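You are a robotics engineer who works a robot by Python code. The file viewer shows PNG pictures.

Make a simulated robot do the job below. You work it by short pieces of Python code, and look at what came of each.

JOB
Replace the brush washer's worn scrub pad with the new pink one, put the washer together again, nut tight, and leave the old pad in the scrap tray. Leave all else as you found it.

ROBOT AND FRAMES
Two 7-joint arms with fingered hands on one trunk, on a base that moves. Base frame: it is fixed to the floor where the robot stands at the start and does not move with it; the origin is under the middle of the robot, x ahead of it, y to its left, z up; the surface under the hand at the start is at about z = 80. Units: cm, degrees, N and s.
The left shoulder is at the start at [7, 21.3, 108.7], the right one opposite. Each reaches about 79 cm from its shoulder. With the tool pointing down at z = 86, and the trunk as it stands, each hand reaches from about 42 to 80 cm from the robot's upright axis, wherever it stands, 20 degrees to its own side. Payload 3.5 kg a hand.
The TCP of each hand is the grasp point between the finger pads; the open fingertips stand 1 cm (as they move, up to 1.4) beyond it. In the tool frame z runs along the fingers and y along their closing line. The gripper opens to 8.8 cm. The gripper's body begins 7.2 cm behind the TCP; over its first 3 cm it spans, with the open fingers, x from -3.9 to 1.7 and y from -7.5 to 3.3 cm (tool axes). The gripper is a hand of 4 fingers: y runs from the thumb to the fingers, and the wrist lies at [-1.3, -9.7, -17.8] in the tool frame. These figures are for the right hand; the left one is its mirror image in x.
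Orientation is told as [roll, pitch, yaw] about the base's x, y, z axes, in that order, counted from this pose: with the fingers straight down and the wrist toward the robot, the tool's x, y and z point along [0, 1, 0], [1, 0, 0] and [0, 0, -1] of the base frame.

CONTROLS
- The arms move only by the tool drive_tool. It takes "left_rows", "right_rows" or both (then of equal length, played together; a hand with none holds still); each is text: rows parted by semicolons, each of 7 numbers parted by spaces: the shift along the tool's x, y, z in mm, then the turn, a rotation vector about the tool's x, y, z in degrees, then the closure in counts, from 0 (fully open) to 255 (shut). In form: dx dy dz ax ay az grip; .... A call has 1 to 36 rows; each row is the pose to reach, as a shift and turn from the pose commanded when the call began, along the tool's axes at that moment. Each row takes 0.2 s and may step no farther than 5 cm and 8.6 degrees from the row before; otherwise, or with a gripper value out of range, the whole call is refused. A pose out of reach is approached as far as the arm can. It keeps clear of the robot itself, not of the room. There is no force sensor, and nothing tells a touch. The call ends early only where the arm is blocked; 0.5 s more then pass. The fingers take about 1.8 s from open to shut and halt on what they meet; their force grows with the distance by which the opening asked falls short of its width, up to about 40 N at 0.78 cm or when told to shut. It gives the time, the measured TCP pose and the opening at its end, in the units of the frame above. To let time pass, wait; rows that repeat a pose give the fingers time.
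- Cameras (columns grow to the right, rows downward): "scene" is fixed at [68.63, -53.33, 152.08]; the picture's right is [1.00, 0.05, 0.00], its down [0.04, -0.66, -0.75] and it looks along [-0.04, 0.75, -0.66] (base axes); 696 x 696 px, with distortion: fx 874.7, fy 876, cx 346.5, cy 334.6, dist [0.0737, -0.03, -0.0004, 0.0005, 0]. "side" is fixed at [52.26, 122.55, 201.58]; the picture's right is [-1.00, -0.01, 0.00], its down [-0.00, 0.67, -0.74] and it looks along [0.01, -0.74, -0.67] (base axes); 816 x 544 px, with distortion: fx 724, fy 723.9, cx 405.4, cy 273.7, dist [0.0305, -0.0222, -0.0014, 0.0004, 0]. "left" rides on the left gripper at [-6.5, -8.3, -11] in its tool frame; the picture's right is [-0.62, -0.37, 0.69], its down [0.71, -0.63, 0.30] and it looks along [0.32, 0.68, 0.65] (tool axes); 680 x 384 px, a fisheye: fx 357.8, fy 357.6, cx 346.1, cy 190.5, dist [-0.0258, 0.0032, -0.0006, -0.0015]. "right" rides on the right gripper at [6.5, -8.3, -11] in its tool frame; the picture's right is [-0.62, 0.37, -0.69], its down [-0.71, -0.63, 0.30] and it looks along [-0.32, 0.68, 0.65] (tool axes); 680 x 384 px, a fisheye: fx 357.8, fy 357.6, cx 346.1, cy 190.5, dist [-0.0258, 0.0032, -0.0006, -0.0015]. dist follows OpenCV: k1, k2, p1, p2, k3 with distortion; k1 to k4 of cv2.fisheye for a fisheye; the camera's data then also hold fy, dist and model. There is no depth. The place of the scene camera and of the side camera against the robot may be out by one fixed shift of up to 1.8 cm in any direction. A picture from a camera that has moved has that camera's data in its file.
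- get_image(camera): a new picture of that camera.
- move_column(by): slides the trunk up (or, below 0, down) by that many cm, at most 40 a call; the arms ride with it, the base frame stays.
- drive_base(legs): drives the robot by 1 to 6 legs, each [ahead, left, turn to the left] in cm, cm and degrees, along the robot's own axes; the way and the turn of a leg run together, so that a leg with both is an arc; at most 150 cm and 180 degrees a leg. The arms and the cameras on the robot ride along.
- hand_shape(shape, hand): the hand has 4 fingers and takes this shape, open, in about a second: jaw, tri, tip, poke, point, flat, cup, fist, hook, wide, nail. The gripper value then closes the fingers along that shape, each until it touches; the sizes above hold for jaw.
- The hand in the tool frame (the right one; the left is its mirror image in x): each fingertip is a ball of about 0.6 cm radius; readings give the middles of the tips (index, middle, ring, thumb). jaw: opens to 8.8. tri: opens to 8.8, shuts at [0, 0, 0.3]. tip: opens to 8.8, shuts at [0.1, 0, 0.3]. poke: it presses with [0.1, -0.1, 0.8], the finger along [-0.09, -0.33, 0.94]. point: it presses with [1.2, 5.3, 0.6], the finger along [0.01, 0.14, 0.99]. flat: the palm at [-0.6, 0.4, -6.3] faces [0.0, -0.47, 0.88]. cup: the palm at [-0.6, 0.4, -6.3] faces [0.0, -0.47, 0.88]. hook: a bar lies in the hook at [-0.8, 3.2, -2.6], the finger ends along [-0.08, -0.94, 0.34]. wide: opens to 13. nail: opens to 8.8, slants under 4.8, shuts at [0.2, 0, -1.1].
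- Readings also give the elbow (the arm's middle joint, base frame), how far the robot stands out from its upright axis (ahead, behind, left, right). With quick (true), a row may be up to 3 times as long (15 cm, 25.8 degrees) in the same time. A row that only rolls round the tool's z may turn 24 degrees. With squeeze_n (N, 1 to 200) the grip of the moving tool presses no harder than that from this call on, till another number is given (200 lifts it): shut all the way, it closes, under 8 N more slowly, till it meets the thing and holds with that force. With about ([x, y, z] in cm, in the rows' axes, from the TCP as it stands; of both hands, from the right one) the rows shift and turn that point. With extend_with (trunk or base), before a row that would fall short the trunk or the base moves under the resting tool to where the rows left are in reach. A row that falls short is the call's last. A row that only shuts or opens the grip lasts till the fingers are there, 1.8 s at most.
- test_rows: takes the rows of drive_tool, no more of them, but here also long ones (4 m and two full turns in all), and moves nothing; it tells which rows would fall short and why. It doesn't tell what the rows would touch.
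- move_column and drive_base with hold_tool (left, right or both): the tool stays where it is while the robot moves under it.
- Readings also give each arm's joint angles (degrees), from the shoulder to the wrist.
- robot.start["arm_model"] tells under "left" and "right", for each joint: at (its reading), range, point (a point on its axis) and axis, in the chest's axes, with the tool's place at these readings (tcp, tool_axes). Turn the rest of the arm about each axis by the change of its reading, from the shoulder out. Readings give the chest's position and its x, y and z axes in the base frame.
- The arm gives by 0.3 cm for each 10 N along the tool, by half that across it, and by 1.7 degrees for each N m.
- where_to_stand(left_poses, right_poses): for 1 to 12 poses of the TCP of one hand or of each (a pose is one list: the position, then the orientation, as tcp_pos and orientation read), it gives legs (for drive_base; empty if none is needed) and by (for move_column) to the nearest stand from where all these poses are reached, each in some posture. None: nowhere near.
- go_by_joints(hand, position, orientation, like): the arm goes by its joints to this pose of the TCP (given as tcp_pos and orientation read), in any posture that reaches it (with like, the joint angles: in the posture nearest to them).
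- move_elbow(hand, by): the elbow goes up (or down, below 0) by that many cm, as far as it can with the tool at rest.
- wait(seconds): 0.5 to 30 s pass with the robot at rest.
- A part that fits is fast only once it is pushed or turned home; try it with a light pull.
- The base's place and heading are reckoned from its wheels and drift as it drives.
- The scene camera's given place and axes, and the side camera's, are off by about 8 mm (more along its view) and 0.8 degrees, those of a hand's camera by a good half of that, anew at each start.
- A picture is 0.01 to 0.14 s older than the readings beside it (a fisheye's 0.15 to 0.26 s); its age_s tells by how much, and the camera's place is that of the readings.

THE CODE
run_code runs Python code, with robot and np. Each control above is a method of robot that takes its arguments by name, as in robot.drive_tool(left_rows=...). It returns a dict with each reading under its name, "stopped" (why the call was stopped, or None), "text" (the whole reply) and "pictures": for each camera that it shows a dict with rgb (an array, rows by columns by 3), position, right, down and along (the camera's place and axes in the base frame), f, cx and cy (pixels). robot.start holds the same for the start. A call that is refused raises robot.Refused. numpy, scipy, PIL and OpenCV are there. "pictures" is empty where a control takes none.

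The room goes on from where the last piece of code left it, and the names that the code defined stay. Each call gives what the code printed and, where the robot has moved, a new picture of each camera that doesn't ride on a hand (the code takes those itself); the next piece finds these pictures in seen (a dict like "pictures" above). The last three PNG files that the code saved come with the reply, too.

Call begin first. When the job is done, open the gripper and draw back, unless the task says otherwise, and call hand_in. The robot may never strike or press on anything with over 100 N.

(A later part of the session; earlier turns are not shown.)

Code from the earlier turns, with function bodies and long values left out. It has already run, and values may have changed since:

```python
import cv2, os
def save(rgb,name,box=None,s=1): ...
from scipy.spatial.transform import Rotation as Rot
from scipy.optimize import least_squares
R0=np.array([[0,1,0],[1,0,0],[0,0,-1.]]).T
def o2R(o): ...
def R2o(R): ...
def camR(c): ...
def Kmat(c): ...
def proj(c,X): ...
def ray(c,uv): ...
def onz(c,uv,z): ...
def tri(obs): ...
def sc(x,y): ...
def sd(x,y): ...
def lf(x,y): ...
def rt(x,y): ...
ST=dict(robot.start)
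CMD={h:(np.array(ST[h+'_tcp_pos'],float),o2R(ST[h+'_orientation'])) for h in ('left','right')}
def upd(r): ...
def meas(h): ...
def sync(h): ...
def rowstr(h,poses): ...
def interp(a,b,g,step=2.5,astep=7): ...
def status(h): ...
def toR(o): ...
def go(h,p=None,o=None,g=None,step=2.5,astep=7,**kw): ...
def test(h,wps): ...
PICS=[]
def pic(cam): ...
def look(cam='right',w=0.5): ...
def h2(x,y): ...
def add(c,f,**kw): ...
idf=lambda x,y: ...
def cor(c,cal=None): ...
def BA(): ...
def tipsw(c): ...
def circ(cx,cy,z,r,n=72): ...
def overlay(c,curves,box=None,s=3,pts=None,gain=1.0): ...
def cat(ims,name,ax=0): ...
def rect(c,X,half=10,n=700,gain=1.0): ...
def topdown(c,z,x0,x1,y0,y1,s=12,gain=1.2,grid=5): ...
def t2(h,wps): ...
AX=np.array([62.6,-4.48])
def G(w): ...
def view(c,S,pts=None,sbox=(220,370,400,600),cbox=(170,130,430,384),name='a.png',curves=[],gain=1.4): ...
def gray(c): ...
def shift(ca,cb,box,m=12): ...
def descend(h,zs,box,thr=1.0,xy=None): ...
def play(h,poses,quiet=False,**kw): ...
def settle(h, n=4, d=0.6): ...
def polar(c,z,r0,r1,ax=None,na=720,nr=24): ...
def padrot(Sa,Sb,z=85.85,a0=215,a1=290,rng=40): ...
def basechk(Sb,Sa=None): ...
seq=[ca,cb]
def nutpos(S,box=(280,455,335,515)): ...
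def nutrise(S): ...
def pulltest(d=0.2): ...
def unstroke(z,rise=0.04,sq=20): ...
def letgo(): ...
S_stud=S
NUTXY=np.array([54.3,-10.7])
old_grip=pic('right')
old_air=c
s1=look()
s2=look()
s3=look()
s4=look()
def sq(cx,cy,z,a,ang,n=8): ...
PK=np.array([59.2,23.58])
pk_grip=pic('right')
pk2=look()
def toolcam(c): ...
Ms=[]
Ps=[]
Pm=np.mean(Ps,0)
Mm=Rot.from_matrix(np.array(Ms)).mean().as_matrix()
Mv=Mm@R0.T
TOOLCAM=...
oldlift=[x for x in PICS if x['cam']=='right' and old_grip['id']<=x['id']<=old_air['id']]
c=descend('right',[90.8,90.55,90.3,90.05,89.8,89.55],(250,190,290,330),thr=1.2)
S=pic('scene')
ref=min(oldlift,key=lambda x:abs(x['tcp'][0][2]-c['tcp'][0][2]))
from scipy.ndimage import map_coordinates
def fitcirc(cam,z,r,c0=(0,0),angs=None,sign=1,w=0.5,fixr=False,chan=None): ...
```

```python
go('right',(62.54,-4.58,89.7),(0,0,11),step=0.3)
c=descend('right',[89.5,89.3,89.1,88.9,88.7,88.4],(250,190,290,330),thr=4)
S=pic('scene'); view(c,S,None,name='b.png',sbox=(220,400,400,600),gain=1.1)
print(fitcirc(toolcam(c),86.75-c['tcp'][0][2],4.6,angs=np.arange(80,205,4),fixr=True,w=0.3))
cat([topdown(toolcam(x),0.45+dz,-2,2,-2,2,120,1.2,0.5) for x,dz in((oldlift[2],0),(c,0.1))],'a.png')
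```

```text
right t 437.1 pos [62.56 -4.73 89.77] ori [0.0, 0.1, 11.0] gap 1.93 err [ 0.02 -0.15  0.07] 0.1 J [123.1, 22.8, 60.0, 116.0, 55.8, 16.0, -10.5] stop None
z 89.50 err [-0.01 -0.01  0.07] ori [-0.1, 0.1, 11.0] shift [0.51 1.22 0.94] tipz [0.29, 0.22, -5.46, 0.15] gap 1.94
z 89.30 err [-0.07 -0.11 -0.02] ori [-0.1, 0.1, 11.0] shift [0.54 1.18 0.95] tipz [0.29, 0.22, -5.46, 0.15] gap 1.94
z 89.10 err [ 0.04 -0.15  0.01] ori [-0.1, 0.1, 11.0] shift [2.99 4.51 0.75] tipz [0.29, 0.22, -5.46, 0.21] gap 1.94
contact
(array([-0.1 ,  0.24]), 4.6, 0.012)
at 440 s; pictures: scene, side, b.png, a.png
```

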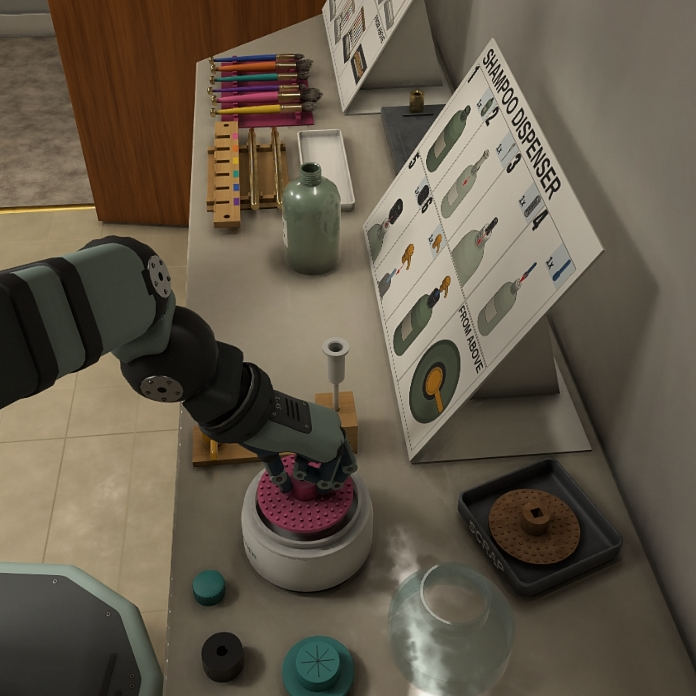

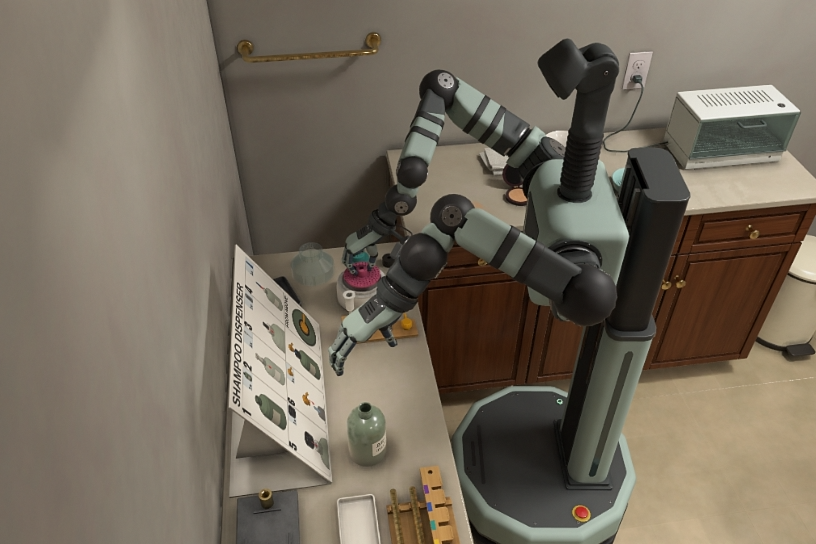

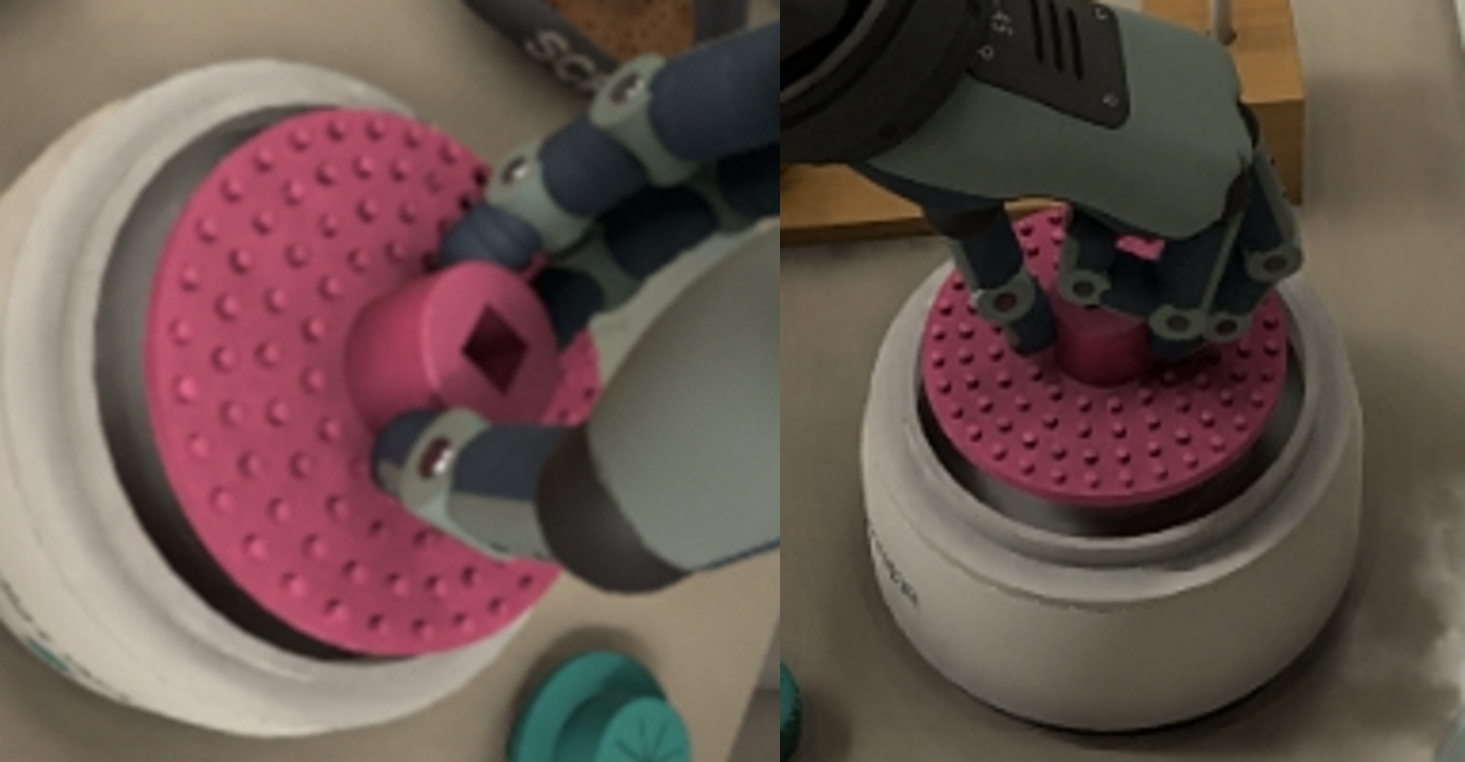

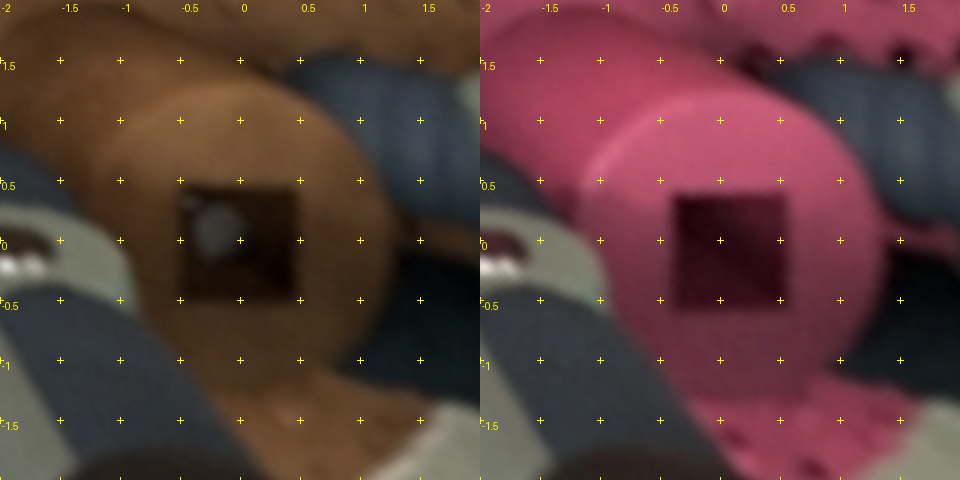

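```python
go('right',(62.54,-4.50,89.1),(0,0,10),quiet=True)
for z in (88.9,88.7,88.45,88.2,87.9):
    go('right',(62.54,-4.50,z),quiet=True); c=look()
    print(z,'err',meas('right')[0]-CMD['right'][0],ST['right_orientation'],ST['right_fingertips'],fitcirc(toolcam(c),86.75-c['tcp'][0][2],4.6,angs=np.arange(80,205,4),fixr=True,w=0.3)[0])
    if meas('right')[0][2]-z>0.25: print('held');break
S=pic('scene'); view(c,S,None,name='b.png',sbox=(220,400,400,600),gain=1.1); basechk(S)
```

```text
88.9 err [ 0.05 -0.03  0.04] [-0.2, 0.0, 10.2] [[0.82, 1.52, 0.29], [-0.65, 1.35, 0.22], [-2.06, -0.32, -5.46], [0.06, -1.71, 0.2]] [-0.12  0.14]
88.7 err [ 0.01 -0.08 -0.04] [-0.2, -0.1, 10.2] [[0.82, 1.52, 0.29], [-0.65, 1.35, 0.22], [-2.06, -0.32, -5.46], [0.06, -1.71, 0.2]] [-0.15  0.09]
88.45 err [-0.09 -0.17  0.05] [-0.2, -0.1, 10.2] [[0.82, 1.52, 0.29], [-0.65, 1.35, 0.22], [-2.06, -0.32, -5.46], [0.06, -1.71, 0.2]] [-0.12  0.09]
88.2 err [ 0.05 -0.11 -0.02] [-0.2, -0.1, 10.2] [[0.82, 1.52, 0.29], [-0.8, 1.36, 0.31], [-2.06, -0.32, -5.46], [0.06, -1.71, 0.2]] [-0.14  0.07]
87.9 err [-0.01 -0.16  0.  ] [-0.2, -0.1, 10.2] [[0.82, 1.52, 0.29], [-0.8, 1.36, 0.31], [-2.06, -0.32, -5.46], [0.06, -1.71, 0.2]] [-0.12  0.07]
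 label [ 0.08 -0.27  0.99] bottom [ 0.17 -0.1   0.99] right [0.12 0.24 0.99]
at 446 s; pictures: scene, side, b.png
```

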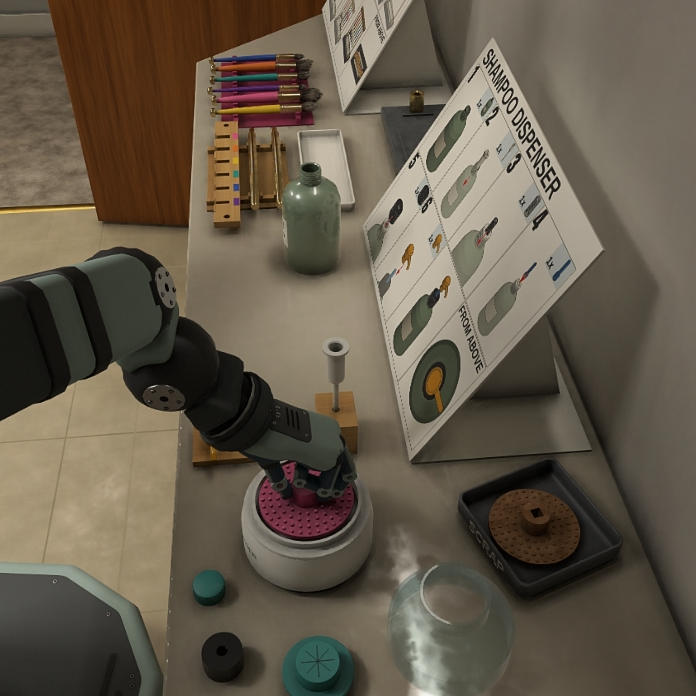

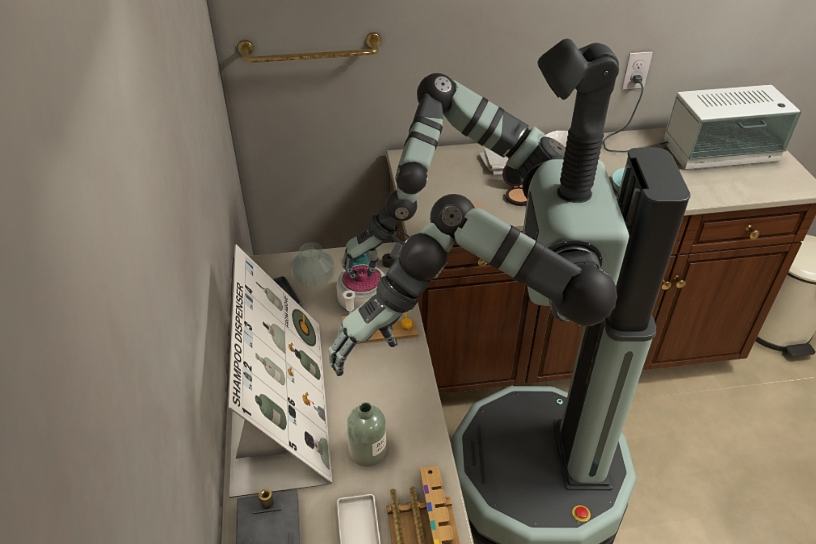

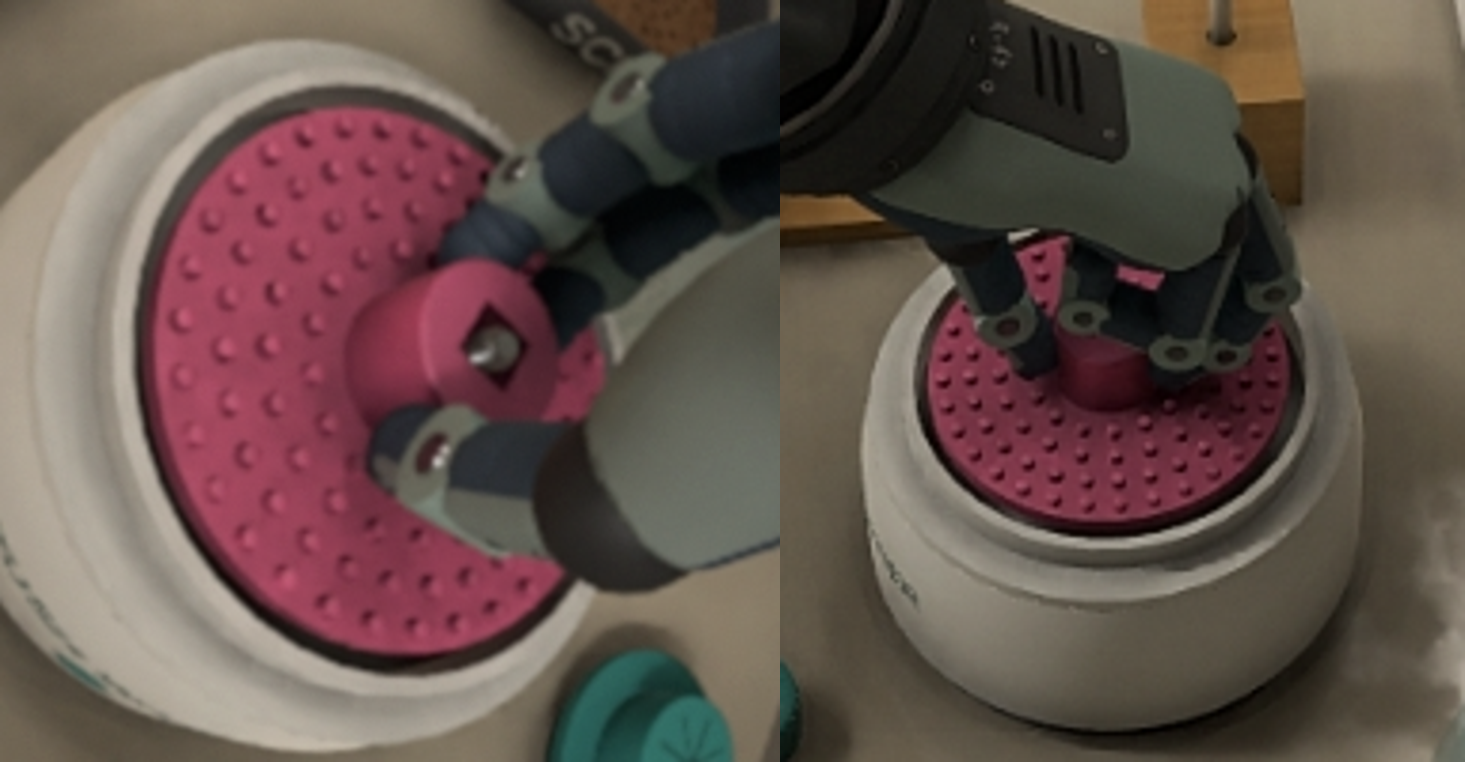

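```python
for z in (87.6,87.35,87.15,86.95,86.8):
    go('right',(62.54,-4.50,z),quiet=True); c=look()
    print(z,'err',meas('right')[0]-CMD['right'][0],ST['right_orientation'],ST['right_fingertips'])
    if meas('right')[0][2]-z>0.22: print('held');break
cat([overlay(x,[],(200,150,400,360),3,None,1.3) for x in(old_grip,c)],'a.png')
go('right',(62.54,-4.5,87.1),quiet=True)
go('right',g=G(4.1),quiet=True); upd(robot.wait(seconds=0.5))
go('right',(*AX,90),step=0.8,quiet=True)
go('right',(*AX,94),(0,0,20)); c=look(); S=pic('scene'); S_pink=S; c_pink=c; basechk(S)
cat([overlay(x,[],(250,445,365,555),6,None,1.4) for x in(S_stud,S)],'b.png')
```

```text
87.6 err [-0.03 -0.14  0.01] [-0.2, -0.1, 10.2] [[0.82, 1.52, 0.29], [-0.8, 1.36, 0.31], [-2.06, -0.32, -5.46], [-0.05, -1.57, 0.25]]
87.35 err [ 0.01 -0.05  0.01] [-0.2, -0.1, 10.2] [[0.82, 1.52, 0.29], [-0.8, 1.36, 0.31], [-2.06, -0.32, -5.46], [-0.05, -1.57, 0.25]]
87.15 err [ 0.08 -0.05  0.14] [-0.2, -0.2, 10.1] [[0.82, 1.52, 0.29], [-0.8, 1.36, 0.31], [-2.06, -0.32, -5.46], [-0.05, -1.57, 0.25]]
86.95 err [0.04 0.   0.18] [-0.1, -0.2, 10.2] [[0.82, 1.52, 0.29], [-0.8, 1.36, 0.31], [-2.06, -0.32, -5.46], [-0.05, -1.57, 0.25]]
86.8 err [0.04 0.01 0.28] [-0.1, -0.3, 10.2] [[0.82, 1.52, 0.29], [-0.8, 1.36, 0.31], [-2.06, -0.32, -5.46], [-0.05, -1.57, 0.25]]
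held
right t 455.5 pos [62.53 -4.72 93.89] ori [-0.3, -0.3, 20.0] gap 4.14 err [-0.07 -0.24 -0.11] 0.4 J [127.5, 27.9, 62.3, 115.9, 52.9, 9.0, -22.7] stop None
 label [ 0.1  -0.25  0.99] bottom [ 0.18 -0.1   0.99] right [0.19 0.35 0.99]
at 456 s; pictures: scene, side, a.png, b.png
```

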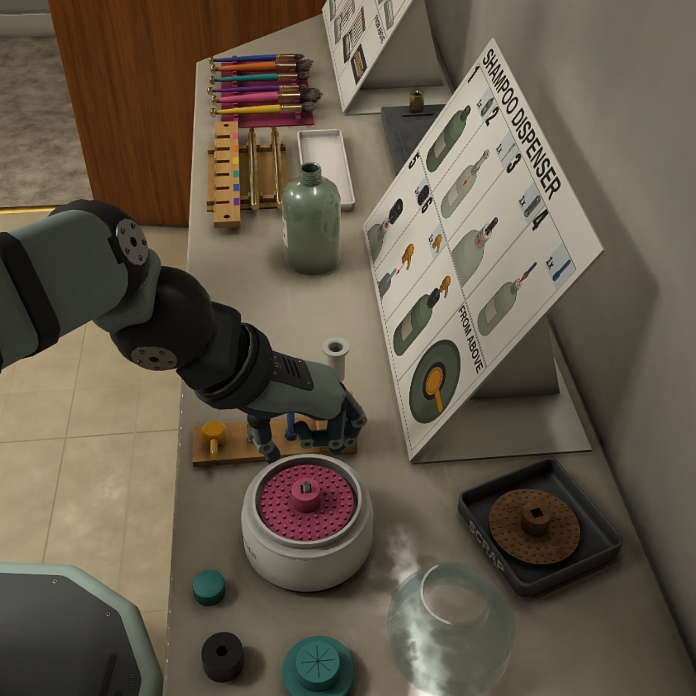

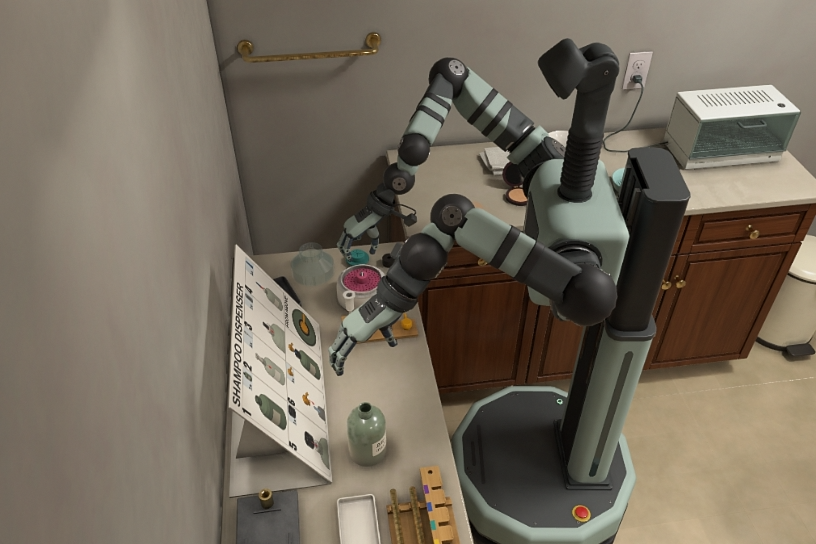

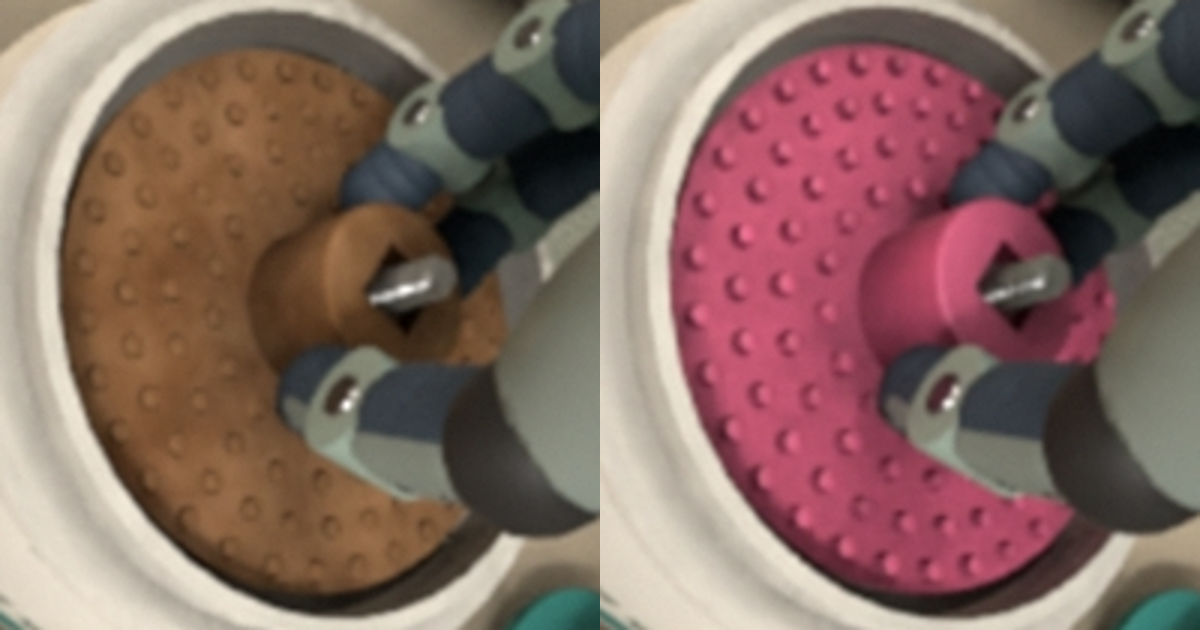

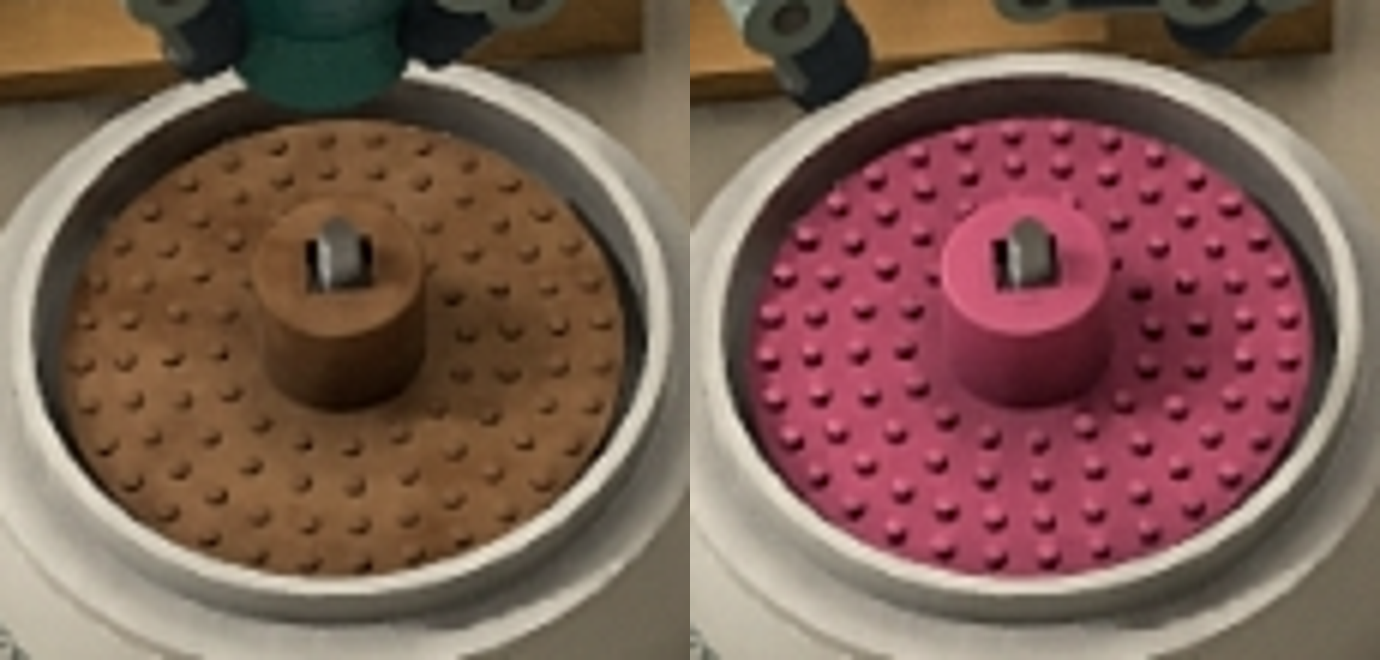

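```python
t2('right',[((*AX,94),(0,0,-25)),((*NUTXY,94),(0,0,-25)),((*NUTXY,81.2),(0,0,-25))])
t2('right',[((*AX,94),(0,0,20)),((*AX,89),(0,0,20)),((*AX,89),(0,0,120)),((*AX,89),(0,0,-30))])
go('right',(*AX,94),(0,0,-25),astep=6,quiet=True)
go('right',(*NUTXY,94),step=1.5,quiet=True)
go('right',(*NUTXY,84),step=1.5); c=look()
def teal(c):
    a=np.asarray(c['rgb']).astype(np.float32); return cv2.GaussianBlur((a[...,1]-a[...,0])/(a[...,1]+a[...,0]+1),(0,0),0.7)
overlay(c,[circ(*NUTXY,81.6,1.42),circ(*NUTXY,80.05,1.42)],(220,200,360,320),6,None,1.4).save('a.png')
cat([topdown(x,81.55,NUTXY[0]-3,NUTXY[0]+3,NUTXY[1]-3,NUTXY[1]+3,80,1.4,1) for x in(c,S_pink)],'b.png')
```

```text
every row is in reach
every row is in reach
right t 461.7 pos [ 54.29 -10.86  83.92] ori [0.1, -0.3, -25.0] gap 4.14 err [-0.01 -0.16 -0.08] 0.3 J [129.1, 2.6, 45.3, 133.3, 65.1, 17.1, 55.4] stop None
at 462 s; pictures: scene, side, a.png, b.png
```

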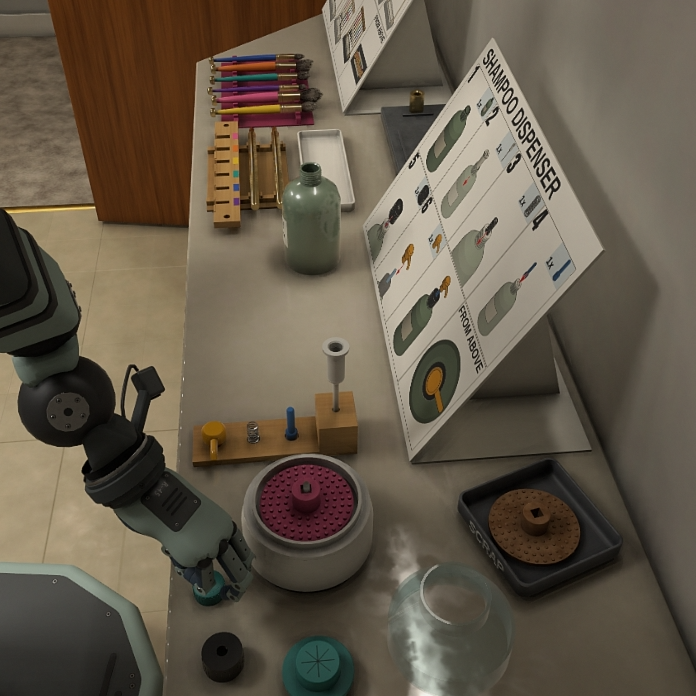

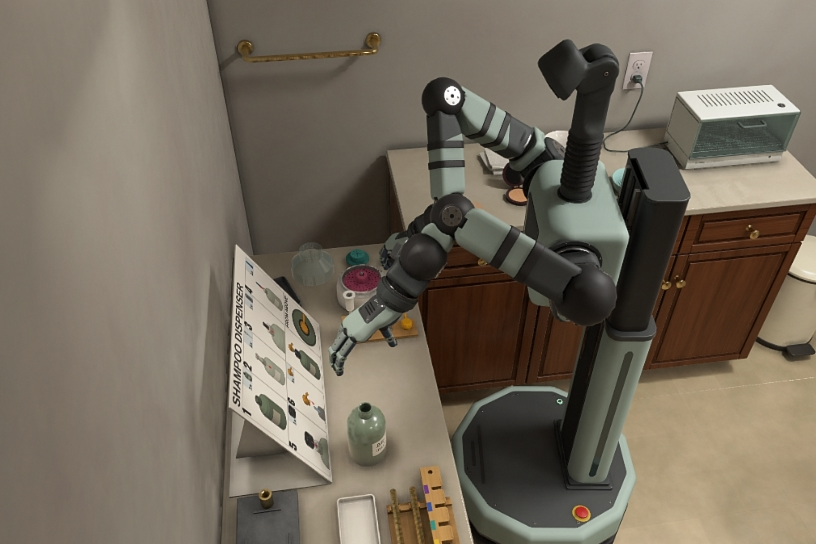

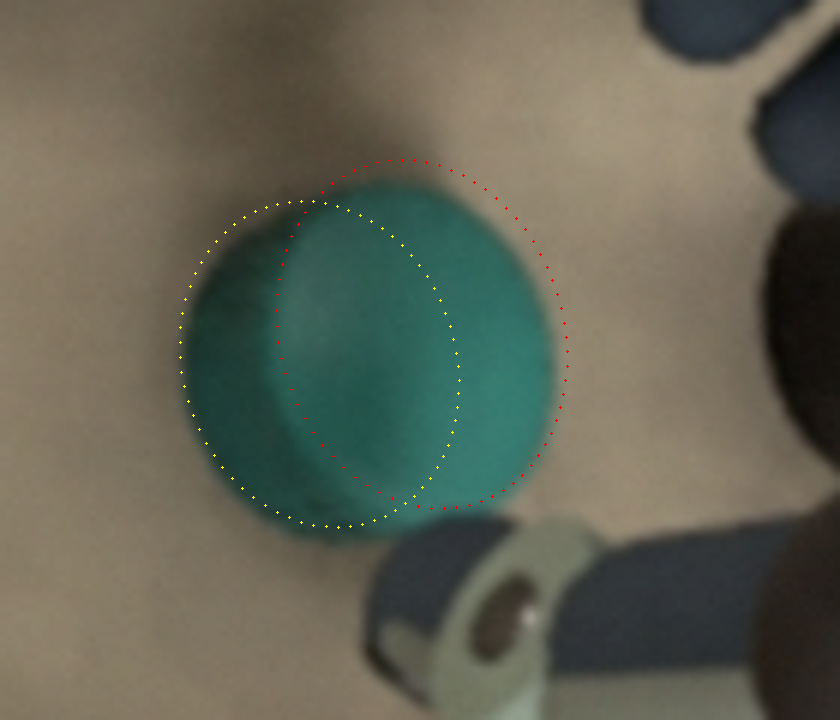

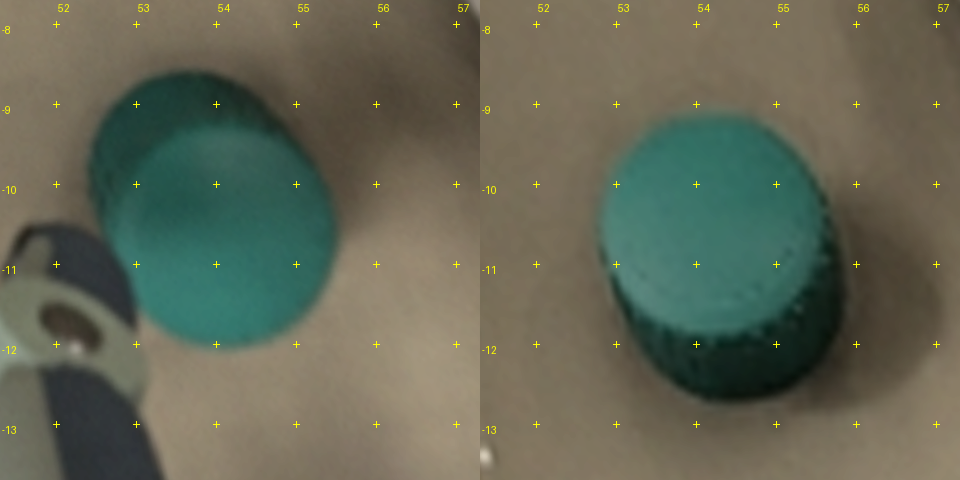

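```python
go('right',(54.14,-10.56,82.5),step=0.8,quiet=True)
go('right',(54.14,-10.56,81.2),step=0.4); a0=look()
go('right',g=255,squeeze_n=14); upd(robot.wait(seconds=1.0)); print(ST['right_fingertips'],ST['right_finger_gap'])
ng=pic('right')
go('right',(54.14,-10.56,84),step=0.6); na=look(); print(ST['right_fingertips'],ST['right_finger_gap'])
cv=[circ(0,0,0.35,1.42),circ(0,0,-1.15,1.42)]
cat([overlay(toolcam(x),cv,(270,200,370,300),4,None,1.6) for x in (seq[0],a0,ng,na)],'a.png')
```

```text
right t 464.0 pos [ 54.1  -10.73  81.22] ori [0.1, -0.3, -25.0] gap 4.14 err [-0.04 -0.17  0.02] 0.3 J [124.2, -0.3, 42.8, 131.3, 64.8, 21.0, 57.7] stop None
right t 466.2 pos [ 54.11 -10.74  81.23] ori [0.1, -0.3, -25.0] gap 2.24 err [-0.03 -0.18  0.03] 0.3 J [124.2, -0.3, 42.8, 131.3, 64.8, 21.0, 57.7] stop None
[[0.76, 1.62, 0.38], [-0.83, 1.47, 0.38], [-2.12, -0.4, -5.55], [0.01, -1.82, 0.2]] 2.11
right t 468.6 pos [ 54.1  -10.76  83.9 ] ori [0.1, -0.3, -25.0] gap 2.0 err [-0.04 -0.2  -0.1 ] 0.3 J [128.9, 2.7, 46.2, 133.5, 66.1, 16.8, 56.0] stop None
[[0.8, 1.59, 0.27], [-0.69, 1.4, 0.28], [-2.05, -0.29, -5.52], [0.01, -1.82, 0.2]] 2.0
at 469 s; pictures: scene, side, a.png
```

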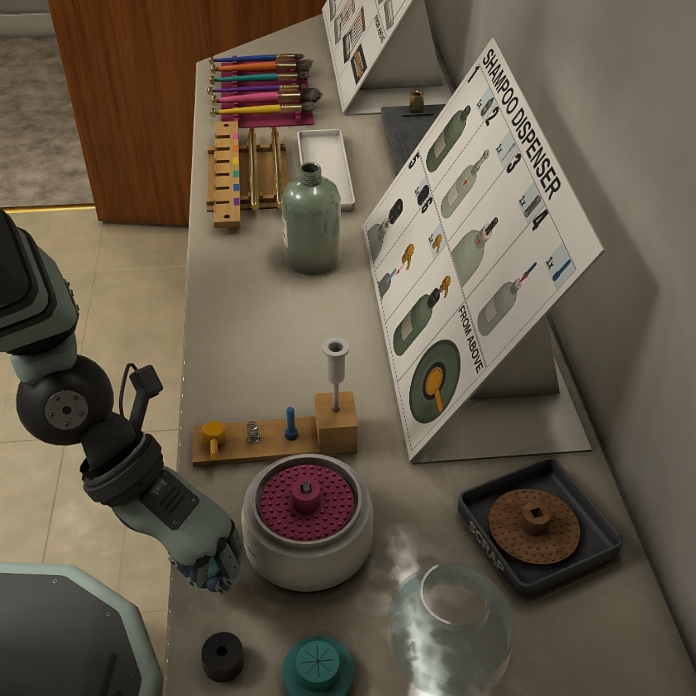

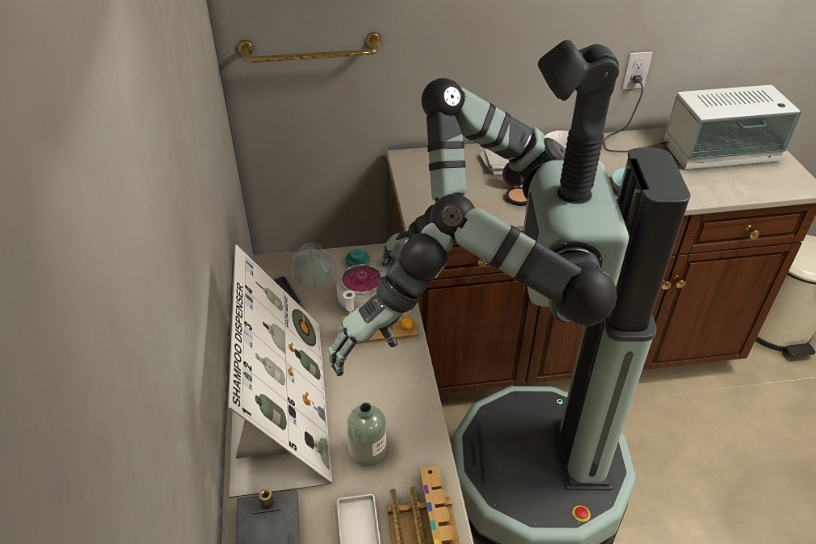

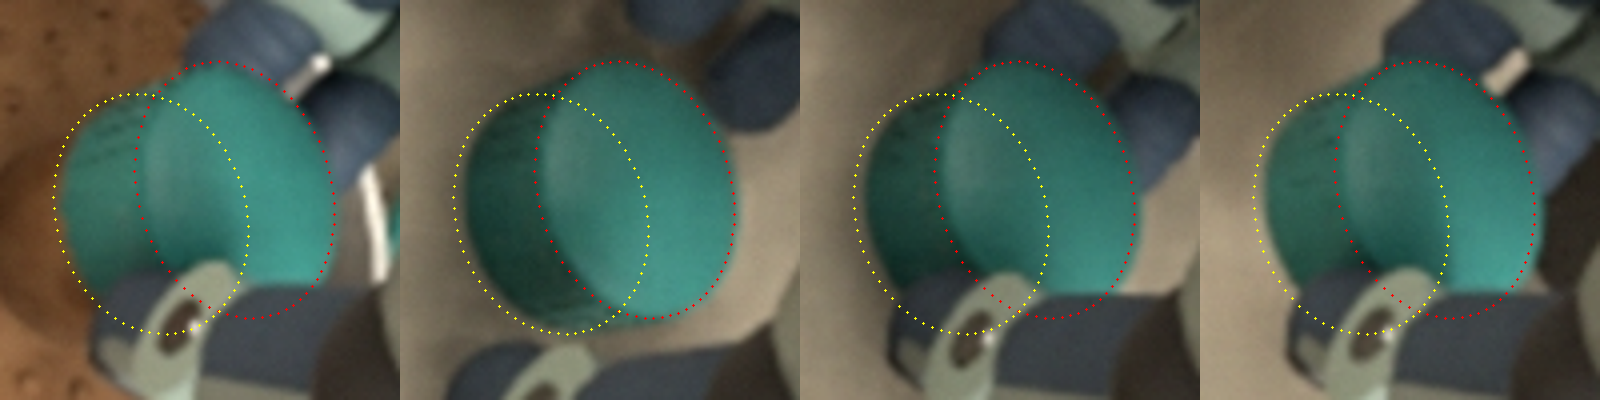

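```python
go('right',(54.14,-10.56,93),step=1.5,quiet=True)
go('right',(*AX,93),step=1.5,quiet=True)
go('right',(*AX,93),(0,0,120),astep=6,quiet=True)
go('right',(*AX,91.6),step=0.5); c=look(); print(ST['right_fingertips'],ST['right_finger_gap'])
def rimc(x): return fitcirc(toolcam(x),86.75-x['tcp'][0][2],4.68,angs=np.arange(60,215,4),fixr=True,w=0.3)[0]
def nutc(x,zb):
    t=teal(x); tc=toolcam(x)
    b=fitcirc(tc,zb,1.38,angs=np.arange(70,160,4),fixr=True,w=0.3,sign=-1,chan=t)[0]
    tp=fitcirc(tc,zb+1.5,1.38,angs=np.arange(-70,40,4),fixr=True,w=0.3,sign=-1,chan=t)[0]
    return b,tp
ends=[x for x in PICS if x['cam']=='right' and 88.6<x['tcp'][0][2]<89.5 and abs(R2o(x['tcp'][1])[2]-120)<2 and x['id']<120]
for x in ends[1::2]: print(x['id'],x['tcp'][0],'rim',rimc(x),'nut',nutc(x,-1.1))
print('seq0',rimc(seq[0]),nutc(seq[0],-1.1))
print('table',nutc(a0,-1.1),nutc(ng,-1.1),nutc(na,-1.1))
print('now',c['tcp'][0],rimc(c),nutc(c,-1.1))
zt=c['tcp'][0][2]
overlay(toolcam(c),[circ(0,0,0.35,1.42),circ(0,0,-1.1,1.42),circ(0,0,88.75-zt,0.25),circ(0,0,87.7-zt,1.28)],(230,190,380,310),7,None,1.4).save('a.png')
```

```text
right t 479.2 pos [62.6  -4.59 91.67] ori [-0.2, 0.2, 120.1] gap 2.0 err [ 0.   -0.11  0.07] 0.3 J [123.5, 15.6, 34.8, 80.2, 3.5, -63.3, -109.7] stop None
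[[0.61, 1.6, 0.31], [-0.8, 1.33, 0.29], [-2.05, -0.29, -5.52], [0.03, -1.79, 0.26]] 2.0
76 [62.63 -4.58 88.84] rim [-0.11 -0.03] nut (array([ 0.07, -0.12]), array([ 0.17, -0.1 ]))
79 [62.67 -4.43 89.09] rim [-0.07 -0.01] nut (array([ 0.03, -0.07]), array([ 0.14, -0.07]))
82 [62.63 -4.53 88.92] rim [-0.09 -0.02] nut (array([ 0.1 , -0.14]), array([ 0.25, -0.14]))
85 [62.6  -4.56 89.08] rim [-0.06 -0.08] nut (array([ 0.05, -0.16]), array([ 0.19, -0.15]))
88 [62.74 -4.45 89.11] rim [-0.01 -0.06] nut (array([ 0.08, -0.15]), array([ 0.23, -0.1 ]))
91 [62.76 -4.39 89.11] rim [-0.12  0.1 ] nut (array([-0.01, -0.03]), array([0.21, 0.02]))
94 [62.87 -4.44 89.12] rim [-0.01  0.09] nut (array([ 0.12, -0.03]), array([ 0.31, -0.06]))
97 [62.69 -4.53 89.28] rim [-0.06  0.01] nut (array([ 0.01, -0.1 ]), array([ 0.23, -0.1 ]))
100 [62.7  -4.48 89.36] rim [-0.12  0.01] nut (array([-0.08, -0.05]), array([ 0.1 , -0.04]))
seq0 [-0.13  0.02] (array([ 0.01, -0.04]), array([-0.03, -0.05]))
table (array([ 0.08, -0.07]), array([0.04, 0.01])) (array([ 0.09, -0.08]), array([ 0.08, -0.05])) (array([ 0.11, -0.05]), array([ 0.08, -0.13]))
now [62.61 -4.57 91.67] [-0.02 -0.1 ] (array([ 0.1 , -0.06]), array([ 0.23, -0.07]))
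at 480 s; pictures: scene, side, a.png
```

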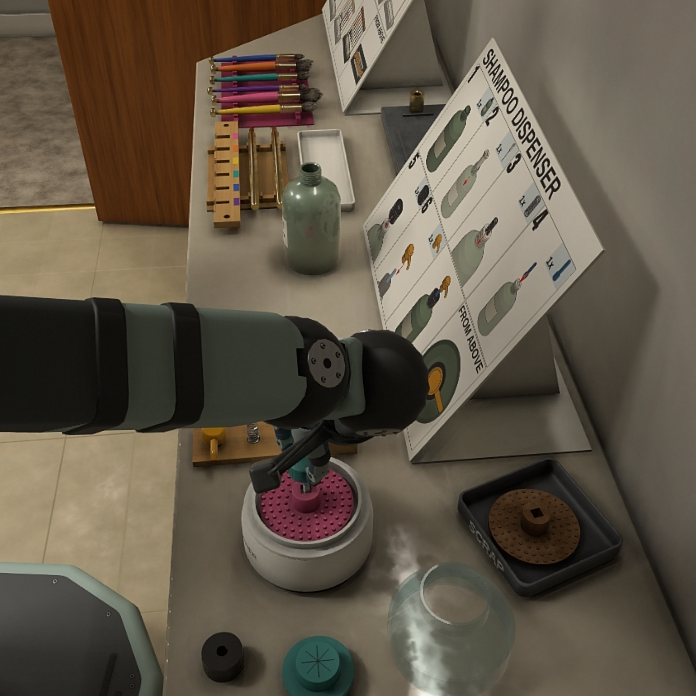

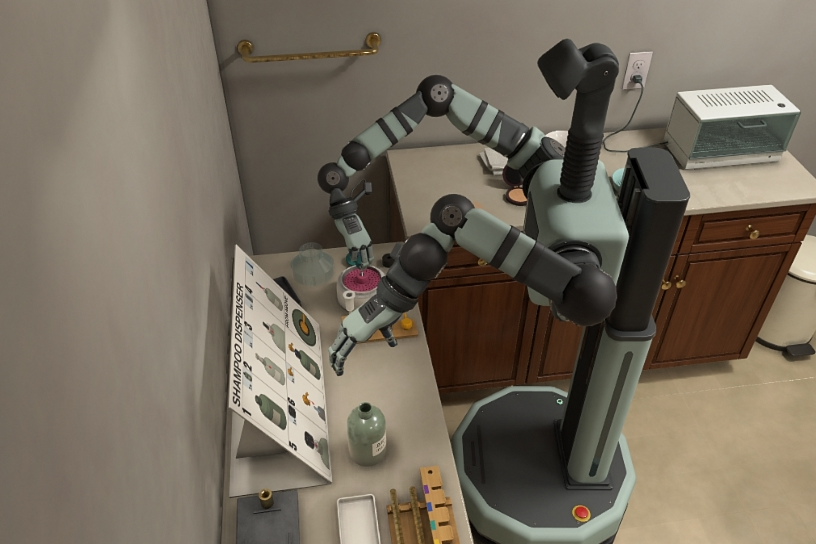

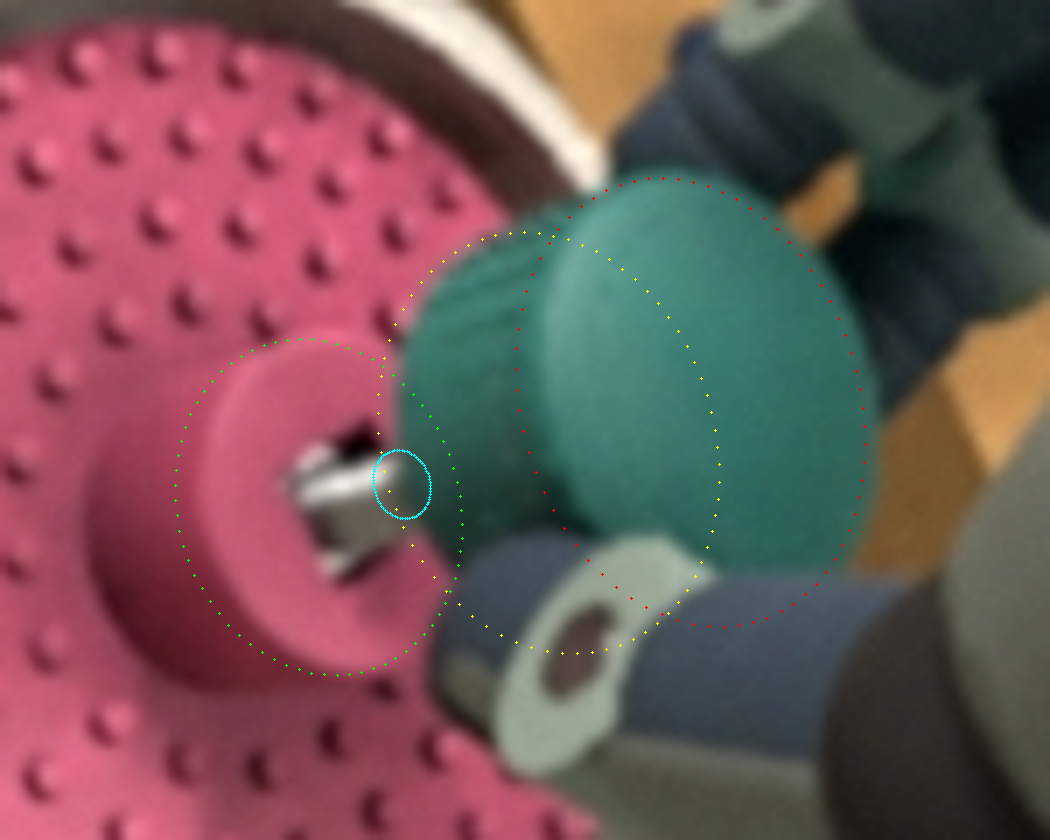

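```python
def nstat(tag=''):
    c=look(); rc=rimc(c); nb,nt=nutc(c,-1.1)
    print(tag,'cmd z %.2f'%CMD['right'][0][2],'err',meas('right')[0]-CMD['right'][0],ST['right_orientation'],'rim',rc,'nutb',nb,'nutt',nt,'d',nb-rc,'gap',ST['right_finger_gap']); return c
go('right',(*AX,90.4),step=0.4,quiet=True); c=nstat()
go('right',(*AX,90.1),step=0.4,quiet=True); c=nstat()
zt=c['tcp'][0][2]
overlay(toolcam(c),[circ(0,0,0.35,1.42),circ(0,0,-1.1,1.42),circ(0,0,85.9-zt,1.28),circ(0,0,87.7-zt,1.28)],(230,190,380,310),7,None,1.4).save('a.png')
```

```text
cmd z 90.40 err [-0.07 -0.07  0.05] [-0.2, 0.2, 120.1] rim [-0.03 -0.14] nutb [ 0.04 -0.08] nutt [ 0.23 -0.07] d [0.07 0.06] gap 2.06
 cmd z 90.10 err [-0.04 -0.15  0.05] [-0.2, 0.2, 120.1] rim [ 0.01 -0.13] nutb [ 0.08 -0.08] nutt [ 0.24 -0.09] d [0.07 0.06] gap 2.02
at 482 s; pictures: scene, side, a.png
```

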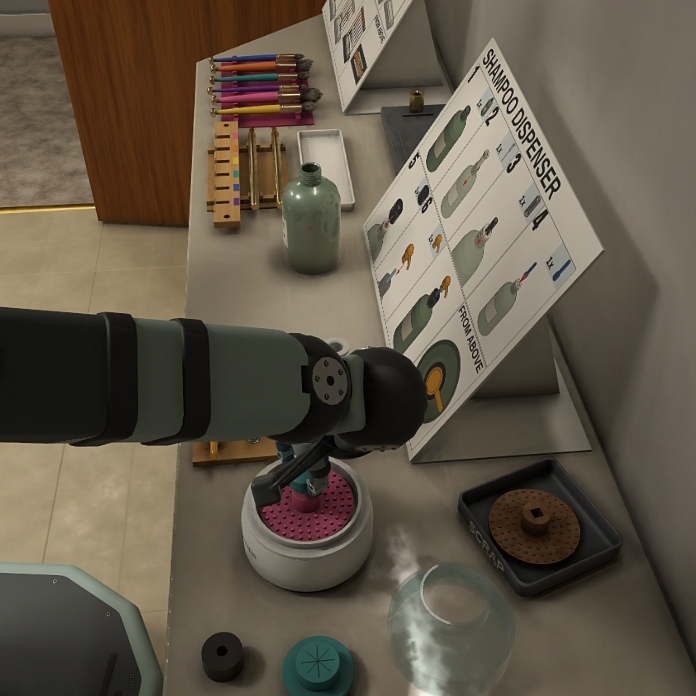

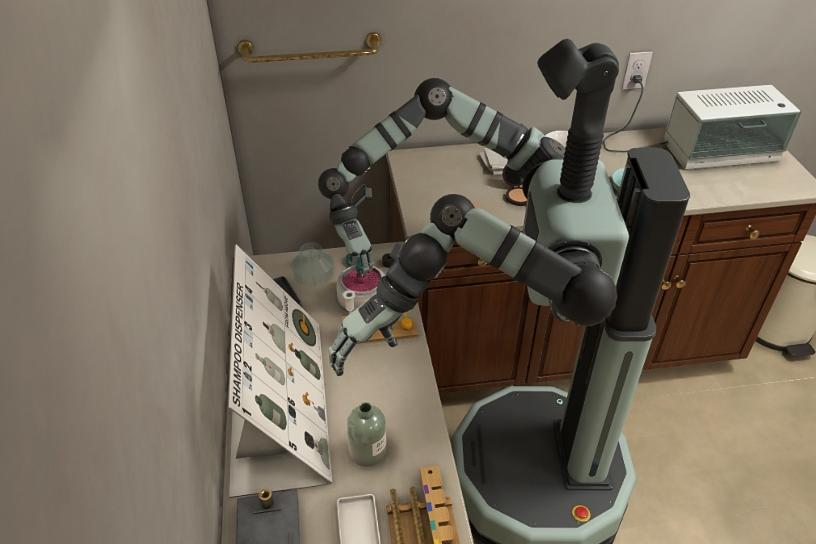

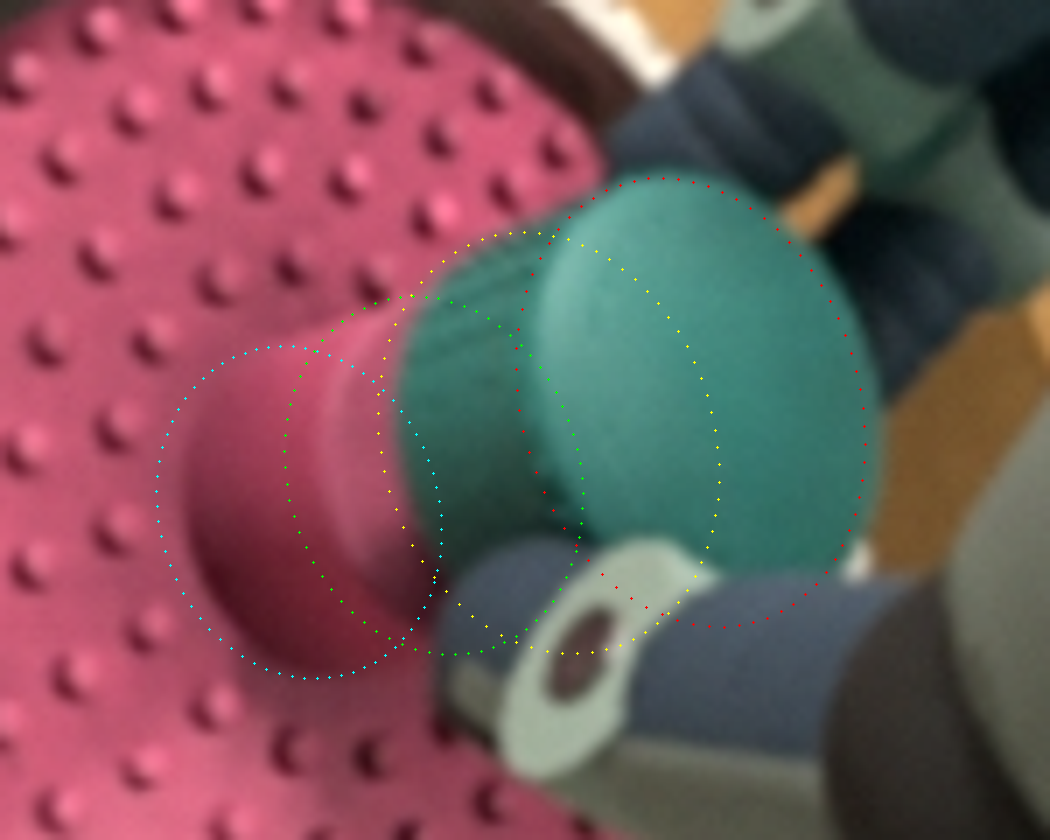

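```python
NX=AX+np.array([.11,.12])
go('right',(*NX,90.1),quiet=True); c=nstat()
for z in (89.9,89.7,89.5,89.3,89.15,89.0):
    go('right',(*NX,z),quiet=True); c=nstat()
    if meas('right')[0][2]-z>0.22: print('held'); break
zt=c['tcp'][0][2]
cat([overlay(toolcam(x),[circ(0,0,0.35,1.42),circ(0,0,-1.1,1.42)],(230,190,380,310),5,None,1.4) for x in (PICS[97],c)],'a.png')
```

```text
cmd z 90.10 err [-0.04 -0.08 -0.14] [-0.2, 0.2, 120.1] rim [-0.12 -0.02] nutb [ 0.08 -0.08] nutt [ 0.25 -0.1 ] d [ 0.2  -0.06] gap 2.02
 cmd z 89.90 err [-0.1  -0.2   0.03] [-0.2, 0.2, 120.1] rim [-0.06 -0.  ] nutb [ 0.07 -0.08] nutt [ 0.23 -0.1 ] d [ 0.13 -0.08] gap 2.02
 cmd z 89.70 err [-0.11 -0.05 -0.04] [-0.2, 0.2, 120.1] rim [-0.14  0.05] nutb [ 0.06 -0.08] nutt [ 0.24 -0.1 ] d [ 0.2  -0.14] gap 2.02
 cmd z 89.50 err [ 0.03  0.   -0.07] [-0.2, 0.2, 120.1] rim [-0.19 -0.02] nutb [ 0.07 -0.05] nutt [ 0.27 -0.05] d [ 0.26 -0.03] gap 2.07
 cmd z 89.30 err [-0.04 -0.11  0.07] [-0.3, 0.2, 120.1] rim [-0.15  0.02] nutb [ 0.07 -0.08] nutt [ 0.32 -0.09] d [ 0.22 -0.1 ] gap 2.07
 cmd z 89.15 err [-0.03  0.04 -0.05] [-0.2, 0.1, 120.1] rim [-0.17  0.06] nutb [ 0.01 -0.12] nutt [ 0.25 -0.11] d [ 0.17 -0.18] gap 2.02
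 cmd z 89.00 err [-0.02  0.03  0.08] [-0.3, -0.1, 120.3] rim [-0.15  0.07] nutb [ 0.02 -0.13] nutt [ 0.28 -0.1 ] d [ 0.18 -0.19] gap 2.02
at 489 s; pictures: scene, side, a.png
```

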